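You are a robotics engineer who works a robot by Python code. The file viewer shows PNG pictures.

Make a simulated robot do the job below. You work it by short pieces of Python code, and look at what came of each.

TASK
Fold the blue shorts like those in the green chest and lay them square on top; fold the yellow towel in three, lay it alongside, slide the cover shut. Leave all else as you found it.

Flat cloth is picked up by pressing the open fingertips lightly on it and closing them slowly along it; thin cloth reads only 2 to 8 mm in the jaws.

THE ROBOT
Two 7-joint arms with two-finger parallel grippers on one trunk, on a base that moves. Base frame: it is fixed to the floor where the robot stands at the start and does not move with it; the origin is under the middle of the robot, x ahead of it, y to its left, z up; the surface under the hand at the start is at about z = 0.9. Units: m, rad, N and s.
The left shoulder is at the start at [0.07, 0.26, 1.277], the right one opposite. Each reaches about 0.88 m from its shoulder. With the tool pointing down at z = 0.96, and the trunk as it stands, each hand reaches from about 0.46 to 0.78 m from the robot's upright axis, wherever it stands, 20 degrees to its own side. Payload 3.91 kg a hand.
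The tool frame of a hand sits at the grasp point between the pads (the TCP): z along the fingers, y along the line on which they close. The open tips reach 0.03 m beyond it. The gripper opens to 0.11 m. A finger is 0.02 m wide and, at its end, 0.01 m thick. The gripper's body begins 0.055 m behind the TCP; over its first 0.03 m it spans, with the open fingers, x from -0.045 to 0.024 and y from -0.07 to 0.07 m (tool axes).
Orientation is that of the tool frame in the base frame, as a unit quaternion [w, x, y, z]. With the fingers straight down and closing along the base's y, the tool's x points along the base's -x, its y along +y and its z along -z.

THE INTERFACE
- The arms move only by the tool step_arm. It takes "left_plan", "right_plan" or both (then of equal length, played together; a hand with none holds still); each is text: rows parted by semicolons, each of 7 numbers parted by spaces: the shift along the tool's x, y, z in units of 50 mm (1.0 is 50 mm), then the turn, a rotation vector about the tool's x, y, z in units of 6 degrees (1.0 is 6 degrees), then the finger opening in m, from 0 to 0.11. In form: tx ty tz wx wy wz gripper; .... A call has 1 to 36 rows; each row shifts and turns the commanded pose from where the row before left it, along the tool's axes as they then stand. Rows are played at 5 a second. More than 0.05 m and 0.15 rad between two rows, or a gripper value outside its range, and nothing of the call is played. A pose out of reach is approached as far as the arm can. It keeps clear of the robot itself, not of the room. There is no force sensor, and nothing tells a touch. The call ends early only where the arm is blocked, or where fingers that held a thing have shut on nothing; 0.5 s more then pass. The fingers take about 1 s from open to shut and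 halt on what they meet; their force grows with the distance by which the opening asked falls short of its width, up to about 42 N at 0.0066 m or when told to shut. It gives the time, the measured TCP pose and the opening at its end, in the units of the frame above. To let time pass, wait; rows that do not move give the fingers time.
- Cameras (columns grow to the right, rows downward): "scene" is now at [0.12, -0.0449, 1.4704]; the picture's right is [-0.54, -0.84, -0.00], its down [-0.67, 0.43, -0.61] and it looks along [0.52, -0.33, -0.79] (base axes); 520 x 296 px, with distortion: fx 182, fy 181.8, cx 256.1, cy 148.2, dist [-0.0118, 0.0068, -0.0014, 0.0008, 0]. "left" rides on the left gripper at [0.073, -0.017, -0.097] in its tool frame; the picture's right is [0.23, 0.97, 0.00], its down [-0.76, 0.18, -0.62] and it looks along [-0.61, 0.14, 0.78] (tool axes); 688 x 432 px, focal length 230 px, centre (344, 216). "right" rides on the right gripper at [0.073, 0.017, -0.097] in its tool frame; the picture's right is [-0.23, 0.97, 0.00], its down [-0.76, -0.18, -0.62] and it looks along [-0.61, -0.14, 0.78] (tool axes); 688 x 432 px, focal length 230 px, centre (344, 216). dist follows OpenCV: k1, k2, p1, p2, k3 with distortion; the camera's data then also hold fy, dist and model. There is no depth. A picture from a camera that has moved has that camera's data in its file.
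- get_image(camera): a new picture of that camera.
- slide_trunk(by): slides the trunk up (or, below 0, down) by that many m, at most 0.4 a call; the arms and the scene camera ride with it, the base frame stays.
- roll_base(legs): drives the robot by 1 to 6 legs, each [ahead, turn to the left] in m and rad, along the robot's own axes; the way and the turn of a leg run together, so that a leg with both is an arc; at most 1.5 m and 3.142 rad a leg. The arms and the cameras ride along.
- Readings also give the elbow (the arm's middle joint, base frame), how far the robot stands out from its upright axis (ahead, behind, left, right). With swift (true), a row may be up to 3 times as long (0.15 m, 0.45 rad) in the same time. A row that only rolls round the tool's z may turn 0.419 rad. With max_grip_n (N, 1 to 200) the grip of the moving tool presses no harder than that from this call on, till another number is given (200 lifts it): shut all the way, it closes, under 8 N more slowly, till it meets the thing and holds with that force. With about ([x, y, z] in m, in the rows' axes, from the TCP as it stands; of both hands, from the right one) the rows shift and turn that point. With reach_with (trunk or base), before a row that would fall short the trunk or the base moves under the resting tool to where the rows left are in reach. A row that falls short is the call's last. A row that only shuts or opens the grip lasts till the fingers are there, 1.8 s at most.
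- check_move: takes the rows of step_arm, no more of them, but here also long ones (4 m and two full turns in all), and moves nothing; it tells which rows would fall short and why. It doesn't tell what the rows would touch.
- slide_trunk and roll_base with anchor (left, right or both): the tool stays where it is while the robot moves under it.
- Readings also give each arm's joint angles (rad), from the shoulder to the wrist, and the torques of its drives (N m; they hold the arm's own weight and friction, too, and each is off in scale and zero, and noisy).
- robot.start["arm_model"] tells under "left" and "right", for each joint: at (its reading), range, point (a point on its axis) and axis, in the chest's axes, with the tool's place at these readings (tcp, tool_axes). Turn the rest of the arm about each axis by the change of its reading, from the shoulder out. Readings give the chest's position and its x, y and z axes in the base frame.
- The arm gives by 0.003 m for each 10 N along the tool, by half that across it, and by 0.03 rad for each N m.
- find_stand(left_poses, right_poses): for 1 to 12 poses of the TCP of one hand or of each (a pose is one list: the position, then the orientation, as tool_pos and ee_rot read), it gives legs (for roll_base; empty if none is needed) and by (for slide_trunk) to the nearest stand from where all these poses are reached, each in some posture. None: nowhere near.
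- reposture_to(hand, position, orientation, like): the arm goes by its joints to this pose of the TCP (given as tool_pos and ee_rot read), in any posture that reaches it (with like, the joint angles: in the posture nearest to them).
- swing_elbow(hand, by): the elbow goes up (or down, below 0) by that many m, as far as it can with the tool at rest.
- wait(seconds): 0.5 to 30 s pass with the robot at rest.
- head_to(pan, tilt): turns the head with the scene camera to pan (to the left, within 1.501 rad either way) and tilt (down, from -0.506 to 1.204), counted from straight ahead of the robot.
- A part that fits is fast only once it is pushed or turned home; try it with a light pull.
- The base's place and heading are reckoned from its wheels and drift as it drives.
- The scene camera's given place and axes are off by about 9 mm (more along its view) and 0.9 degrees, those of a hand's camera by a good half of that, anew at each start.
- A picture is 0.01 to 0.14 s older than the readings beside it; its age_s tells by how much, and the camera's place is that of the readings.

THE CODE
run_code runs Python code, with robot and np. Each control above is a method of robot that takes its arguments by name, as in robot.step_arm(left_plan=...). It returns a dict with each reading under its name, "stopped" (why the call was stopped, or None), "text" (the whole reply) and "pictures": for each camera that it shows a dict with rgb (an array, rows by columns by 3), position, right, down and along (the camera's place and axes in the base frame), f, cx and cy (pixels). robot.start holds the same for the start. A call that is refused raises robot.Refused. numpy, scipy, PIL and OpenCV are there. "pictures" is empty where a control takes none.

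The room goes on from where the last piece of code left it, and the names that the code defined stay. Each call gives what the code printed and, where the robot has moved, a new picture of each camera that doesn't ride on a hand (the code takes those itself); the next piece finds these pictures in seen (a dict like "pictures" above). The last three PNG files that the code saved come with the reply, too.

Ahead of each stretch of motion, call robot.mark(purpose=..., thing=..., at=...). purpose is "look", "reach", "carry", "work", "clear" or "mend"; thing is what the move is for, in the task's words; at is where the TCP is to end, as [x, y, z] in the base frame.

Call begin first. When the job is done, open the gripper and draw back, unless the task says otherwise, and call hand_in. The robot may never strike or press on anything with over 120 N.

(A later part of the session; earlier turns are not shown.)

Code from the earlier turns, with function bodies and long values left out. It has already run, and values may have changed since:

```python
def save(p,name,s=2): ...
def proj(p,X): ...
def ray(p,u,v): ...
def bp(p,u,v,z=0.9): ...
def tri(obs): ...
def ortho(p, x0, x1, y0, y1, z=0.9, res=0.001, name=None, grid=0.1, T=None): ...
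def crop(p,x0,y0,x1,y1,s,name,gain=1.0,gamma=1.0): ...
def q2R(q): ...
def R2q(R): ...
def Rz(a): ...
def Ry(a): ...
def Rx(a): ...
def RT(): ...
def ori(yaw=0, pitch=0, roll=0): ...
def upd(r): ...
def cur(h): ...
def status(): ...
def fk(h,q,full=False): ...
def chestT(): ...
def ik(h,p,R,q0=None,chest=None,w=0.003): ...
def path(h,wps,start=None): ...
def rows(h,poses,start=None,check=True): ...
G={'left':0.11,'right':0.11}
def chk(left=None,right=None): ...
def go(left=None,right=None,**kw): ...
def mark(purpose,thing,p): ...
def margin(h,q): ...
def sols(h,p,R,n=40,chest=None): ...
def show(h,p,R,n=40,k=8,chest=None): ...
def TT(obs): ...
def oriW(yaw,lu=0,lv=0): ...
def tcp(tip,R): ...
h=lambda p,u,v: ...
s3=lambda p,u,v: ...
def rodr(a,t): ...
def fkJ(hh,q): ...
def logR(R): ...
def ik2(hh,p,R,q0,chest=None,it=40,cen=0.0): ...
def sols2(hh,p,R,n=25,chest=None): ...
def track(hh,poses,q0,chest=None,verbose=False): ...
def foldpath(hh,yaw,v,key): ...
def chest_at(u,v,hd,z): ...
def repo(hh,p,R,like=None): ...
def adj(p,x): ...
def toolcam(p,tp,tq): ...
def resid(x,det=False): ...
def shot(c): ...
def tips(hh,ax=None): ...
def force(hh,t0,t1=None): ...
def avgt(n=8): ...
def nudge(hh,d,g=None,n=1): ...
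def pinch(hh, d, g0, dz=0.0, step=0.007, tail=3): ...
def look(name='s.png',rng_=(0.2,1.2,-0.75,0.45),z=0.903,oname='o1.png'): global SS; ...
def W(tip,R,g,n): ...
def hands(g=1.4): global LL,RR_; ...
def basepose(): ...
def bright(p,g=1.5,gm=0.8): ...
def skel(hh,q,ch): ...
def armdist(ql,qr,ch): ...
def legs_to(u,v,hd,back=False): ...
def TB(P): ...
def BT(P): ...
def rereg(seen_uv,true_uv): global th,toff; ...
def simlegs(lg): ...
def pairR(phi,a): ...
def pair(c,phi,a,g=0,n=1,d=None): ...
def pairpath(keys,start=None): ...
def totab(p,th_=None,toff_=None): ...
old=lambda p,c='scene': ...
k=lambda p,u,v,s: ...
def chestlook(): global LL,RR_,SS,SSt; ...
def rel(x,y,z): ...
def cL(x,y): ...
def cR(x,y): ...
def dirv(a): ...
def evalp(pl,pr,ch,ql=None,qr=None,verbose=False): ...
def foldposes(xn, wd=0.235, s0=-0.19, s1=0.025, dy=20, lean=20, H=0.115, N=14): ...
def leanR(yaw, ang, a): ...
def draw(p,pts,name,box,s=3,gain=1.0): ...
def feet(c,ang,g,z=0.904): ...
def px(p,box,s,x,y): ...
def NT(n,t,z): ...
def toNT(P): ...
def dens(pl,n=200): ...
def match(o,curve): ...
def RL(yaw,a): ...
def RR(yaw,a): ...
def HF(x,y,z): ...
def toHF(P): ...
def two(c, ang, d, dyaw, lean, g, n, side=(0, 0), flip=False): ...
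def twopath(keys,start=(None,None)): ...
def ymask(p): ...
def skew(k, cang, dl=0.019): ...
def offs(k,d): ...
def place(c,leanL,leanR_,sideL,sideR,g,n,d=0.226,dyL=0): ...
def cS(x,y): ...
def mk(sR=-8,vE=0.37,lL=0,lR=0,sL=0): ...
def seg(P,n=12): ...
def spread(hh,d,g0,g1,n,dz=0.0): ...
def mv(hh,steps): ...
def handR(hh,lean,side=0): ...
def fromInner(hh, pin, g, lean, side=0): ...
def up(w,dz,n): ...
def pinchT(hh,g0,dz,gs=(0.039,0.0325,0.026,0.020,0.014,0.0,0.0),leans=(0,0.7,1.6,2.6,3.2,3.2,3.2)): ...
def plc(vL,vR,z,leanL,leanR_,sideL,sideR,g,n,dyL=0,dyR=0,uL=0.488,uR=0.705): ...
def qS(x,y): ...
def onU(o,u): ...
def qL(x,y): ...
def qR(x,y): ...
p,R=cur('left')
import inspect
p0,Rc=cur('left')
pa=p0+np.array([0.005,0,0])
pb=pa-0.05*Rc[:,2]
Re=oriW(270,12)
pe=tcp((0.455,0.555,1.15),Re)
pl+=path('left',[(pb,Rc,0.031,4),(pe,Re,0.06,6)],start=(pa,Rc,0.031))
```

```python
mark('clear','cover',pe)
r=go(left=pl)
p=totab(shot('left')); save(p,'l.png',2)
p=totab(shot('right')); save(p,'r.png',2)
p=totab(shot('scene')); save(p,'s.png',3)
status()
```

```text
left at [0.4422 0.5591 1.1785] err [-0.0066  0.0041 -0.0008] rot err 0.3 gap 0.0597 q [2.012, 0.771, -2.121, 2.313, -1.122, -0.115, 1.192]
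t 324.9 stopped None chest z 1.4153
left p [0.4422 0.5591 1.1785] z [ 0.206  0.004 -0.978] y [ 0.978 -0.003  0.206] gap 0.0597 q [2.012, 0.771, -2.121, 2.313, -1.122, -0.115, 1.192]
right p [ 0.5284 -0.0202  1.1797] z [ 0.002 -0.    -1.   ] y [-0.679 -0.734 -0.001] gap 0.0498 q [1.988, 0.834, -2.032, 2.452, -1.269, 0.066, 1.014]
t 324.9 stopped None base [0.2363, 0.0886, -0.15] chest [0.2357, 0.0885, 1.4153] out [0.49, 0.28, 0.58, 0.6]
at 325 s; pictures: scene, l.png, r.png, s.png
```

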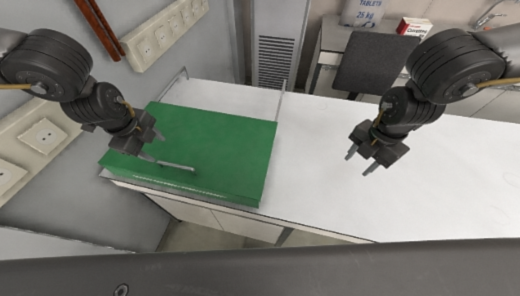

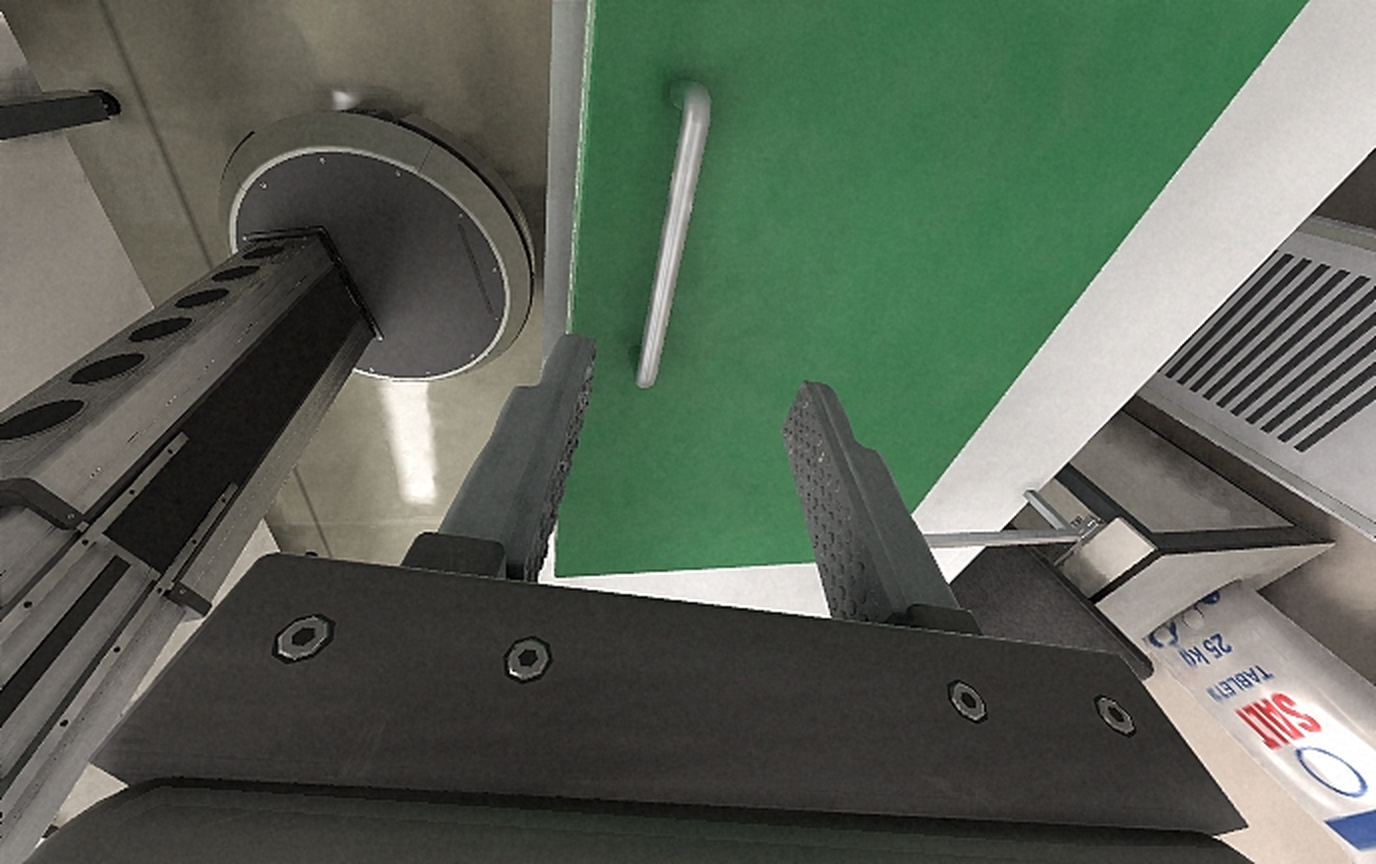

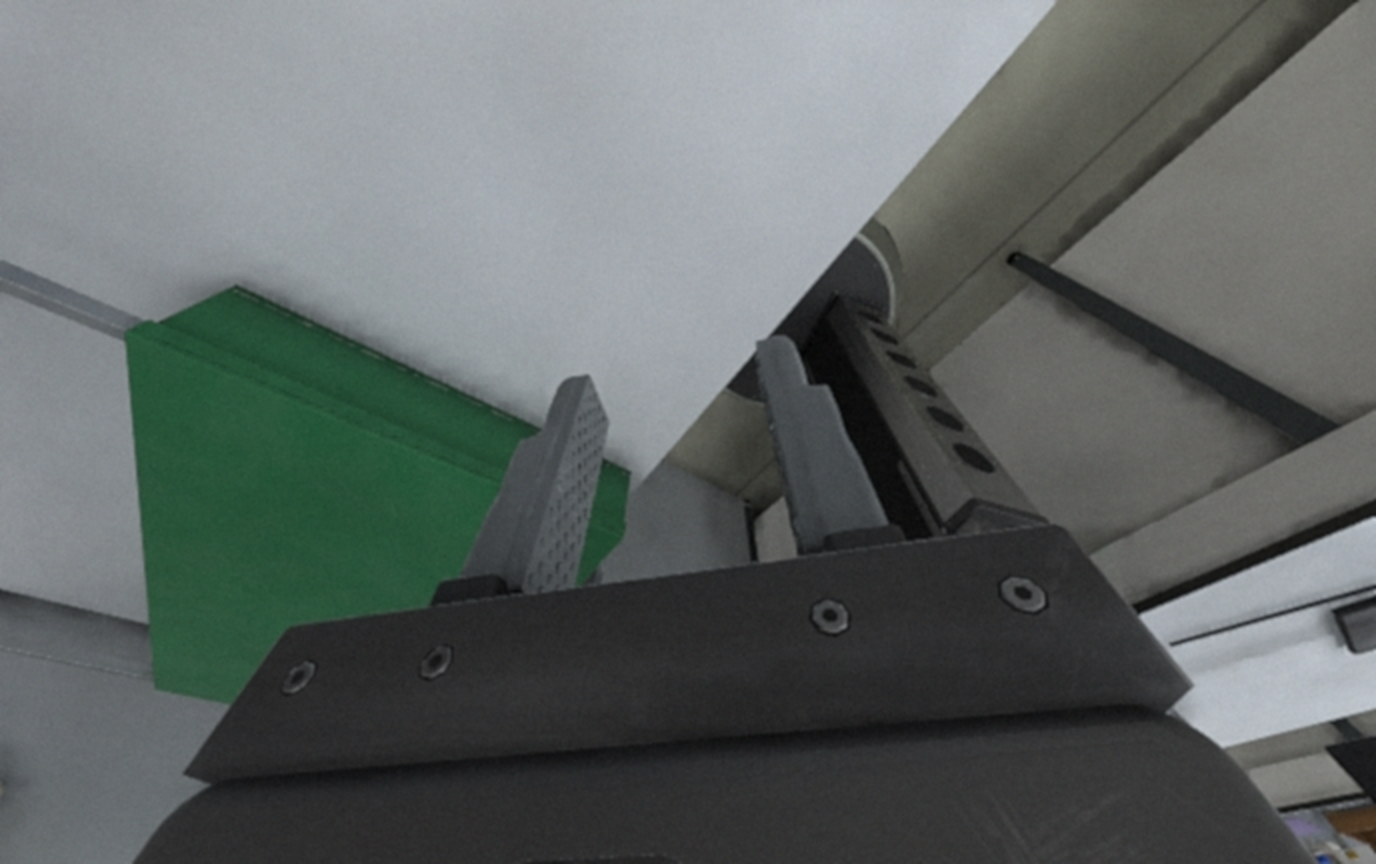

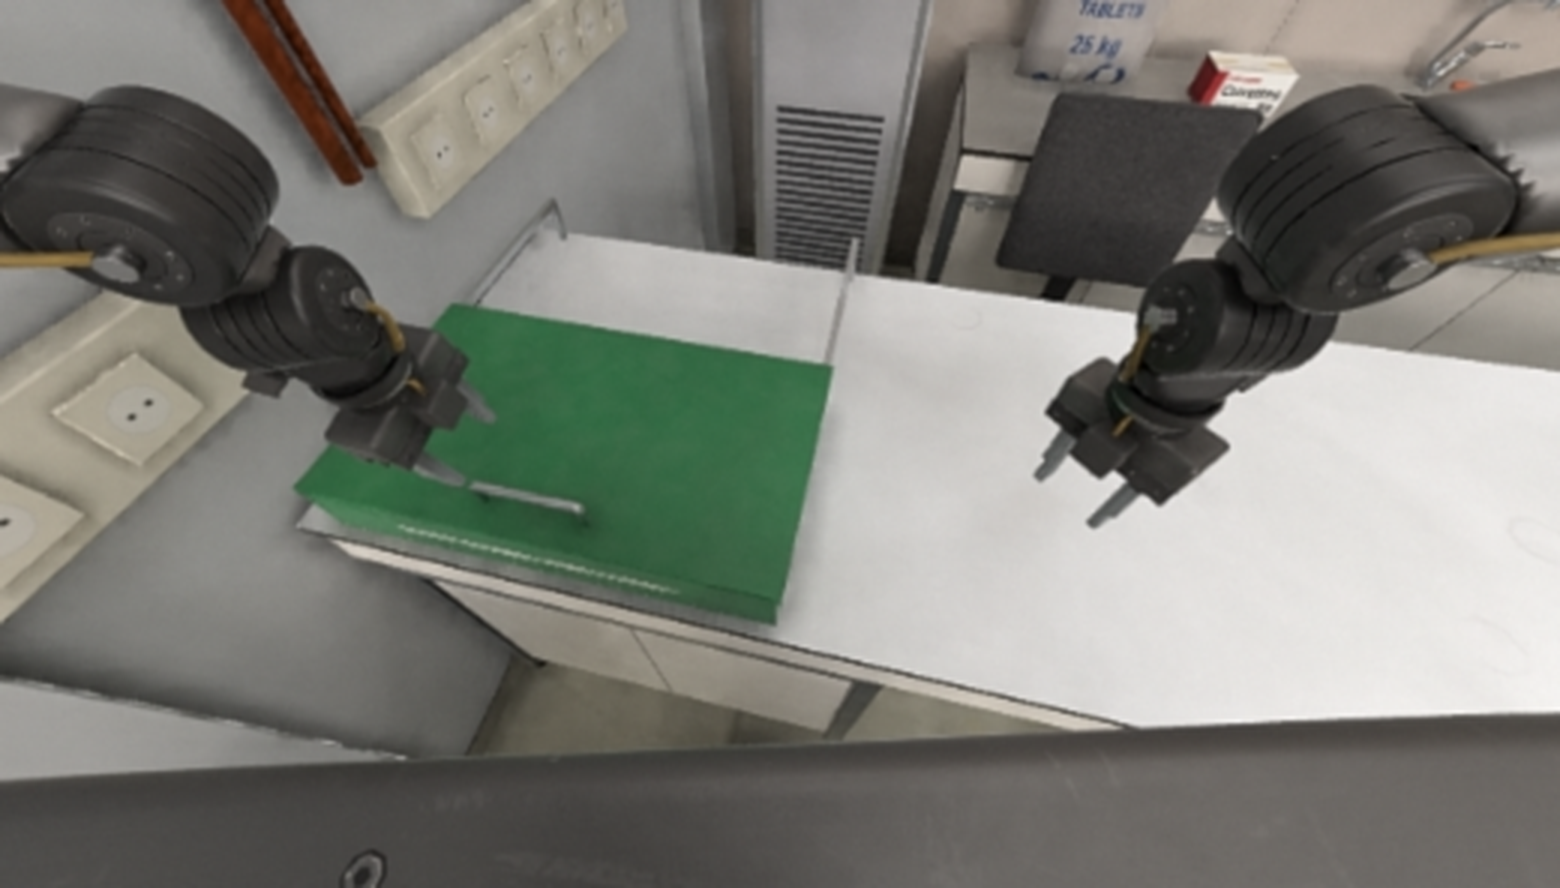

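Request:
hand_in()

```text
Handed in.
```

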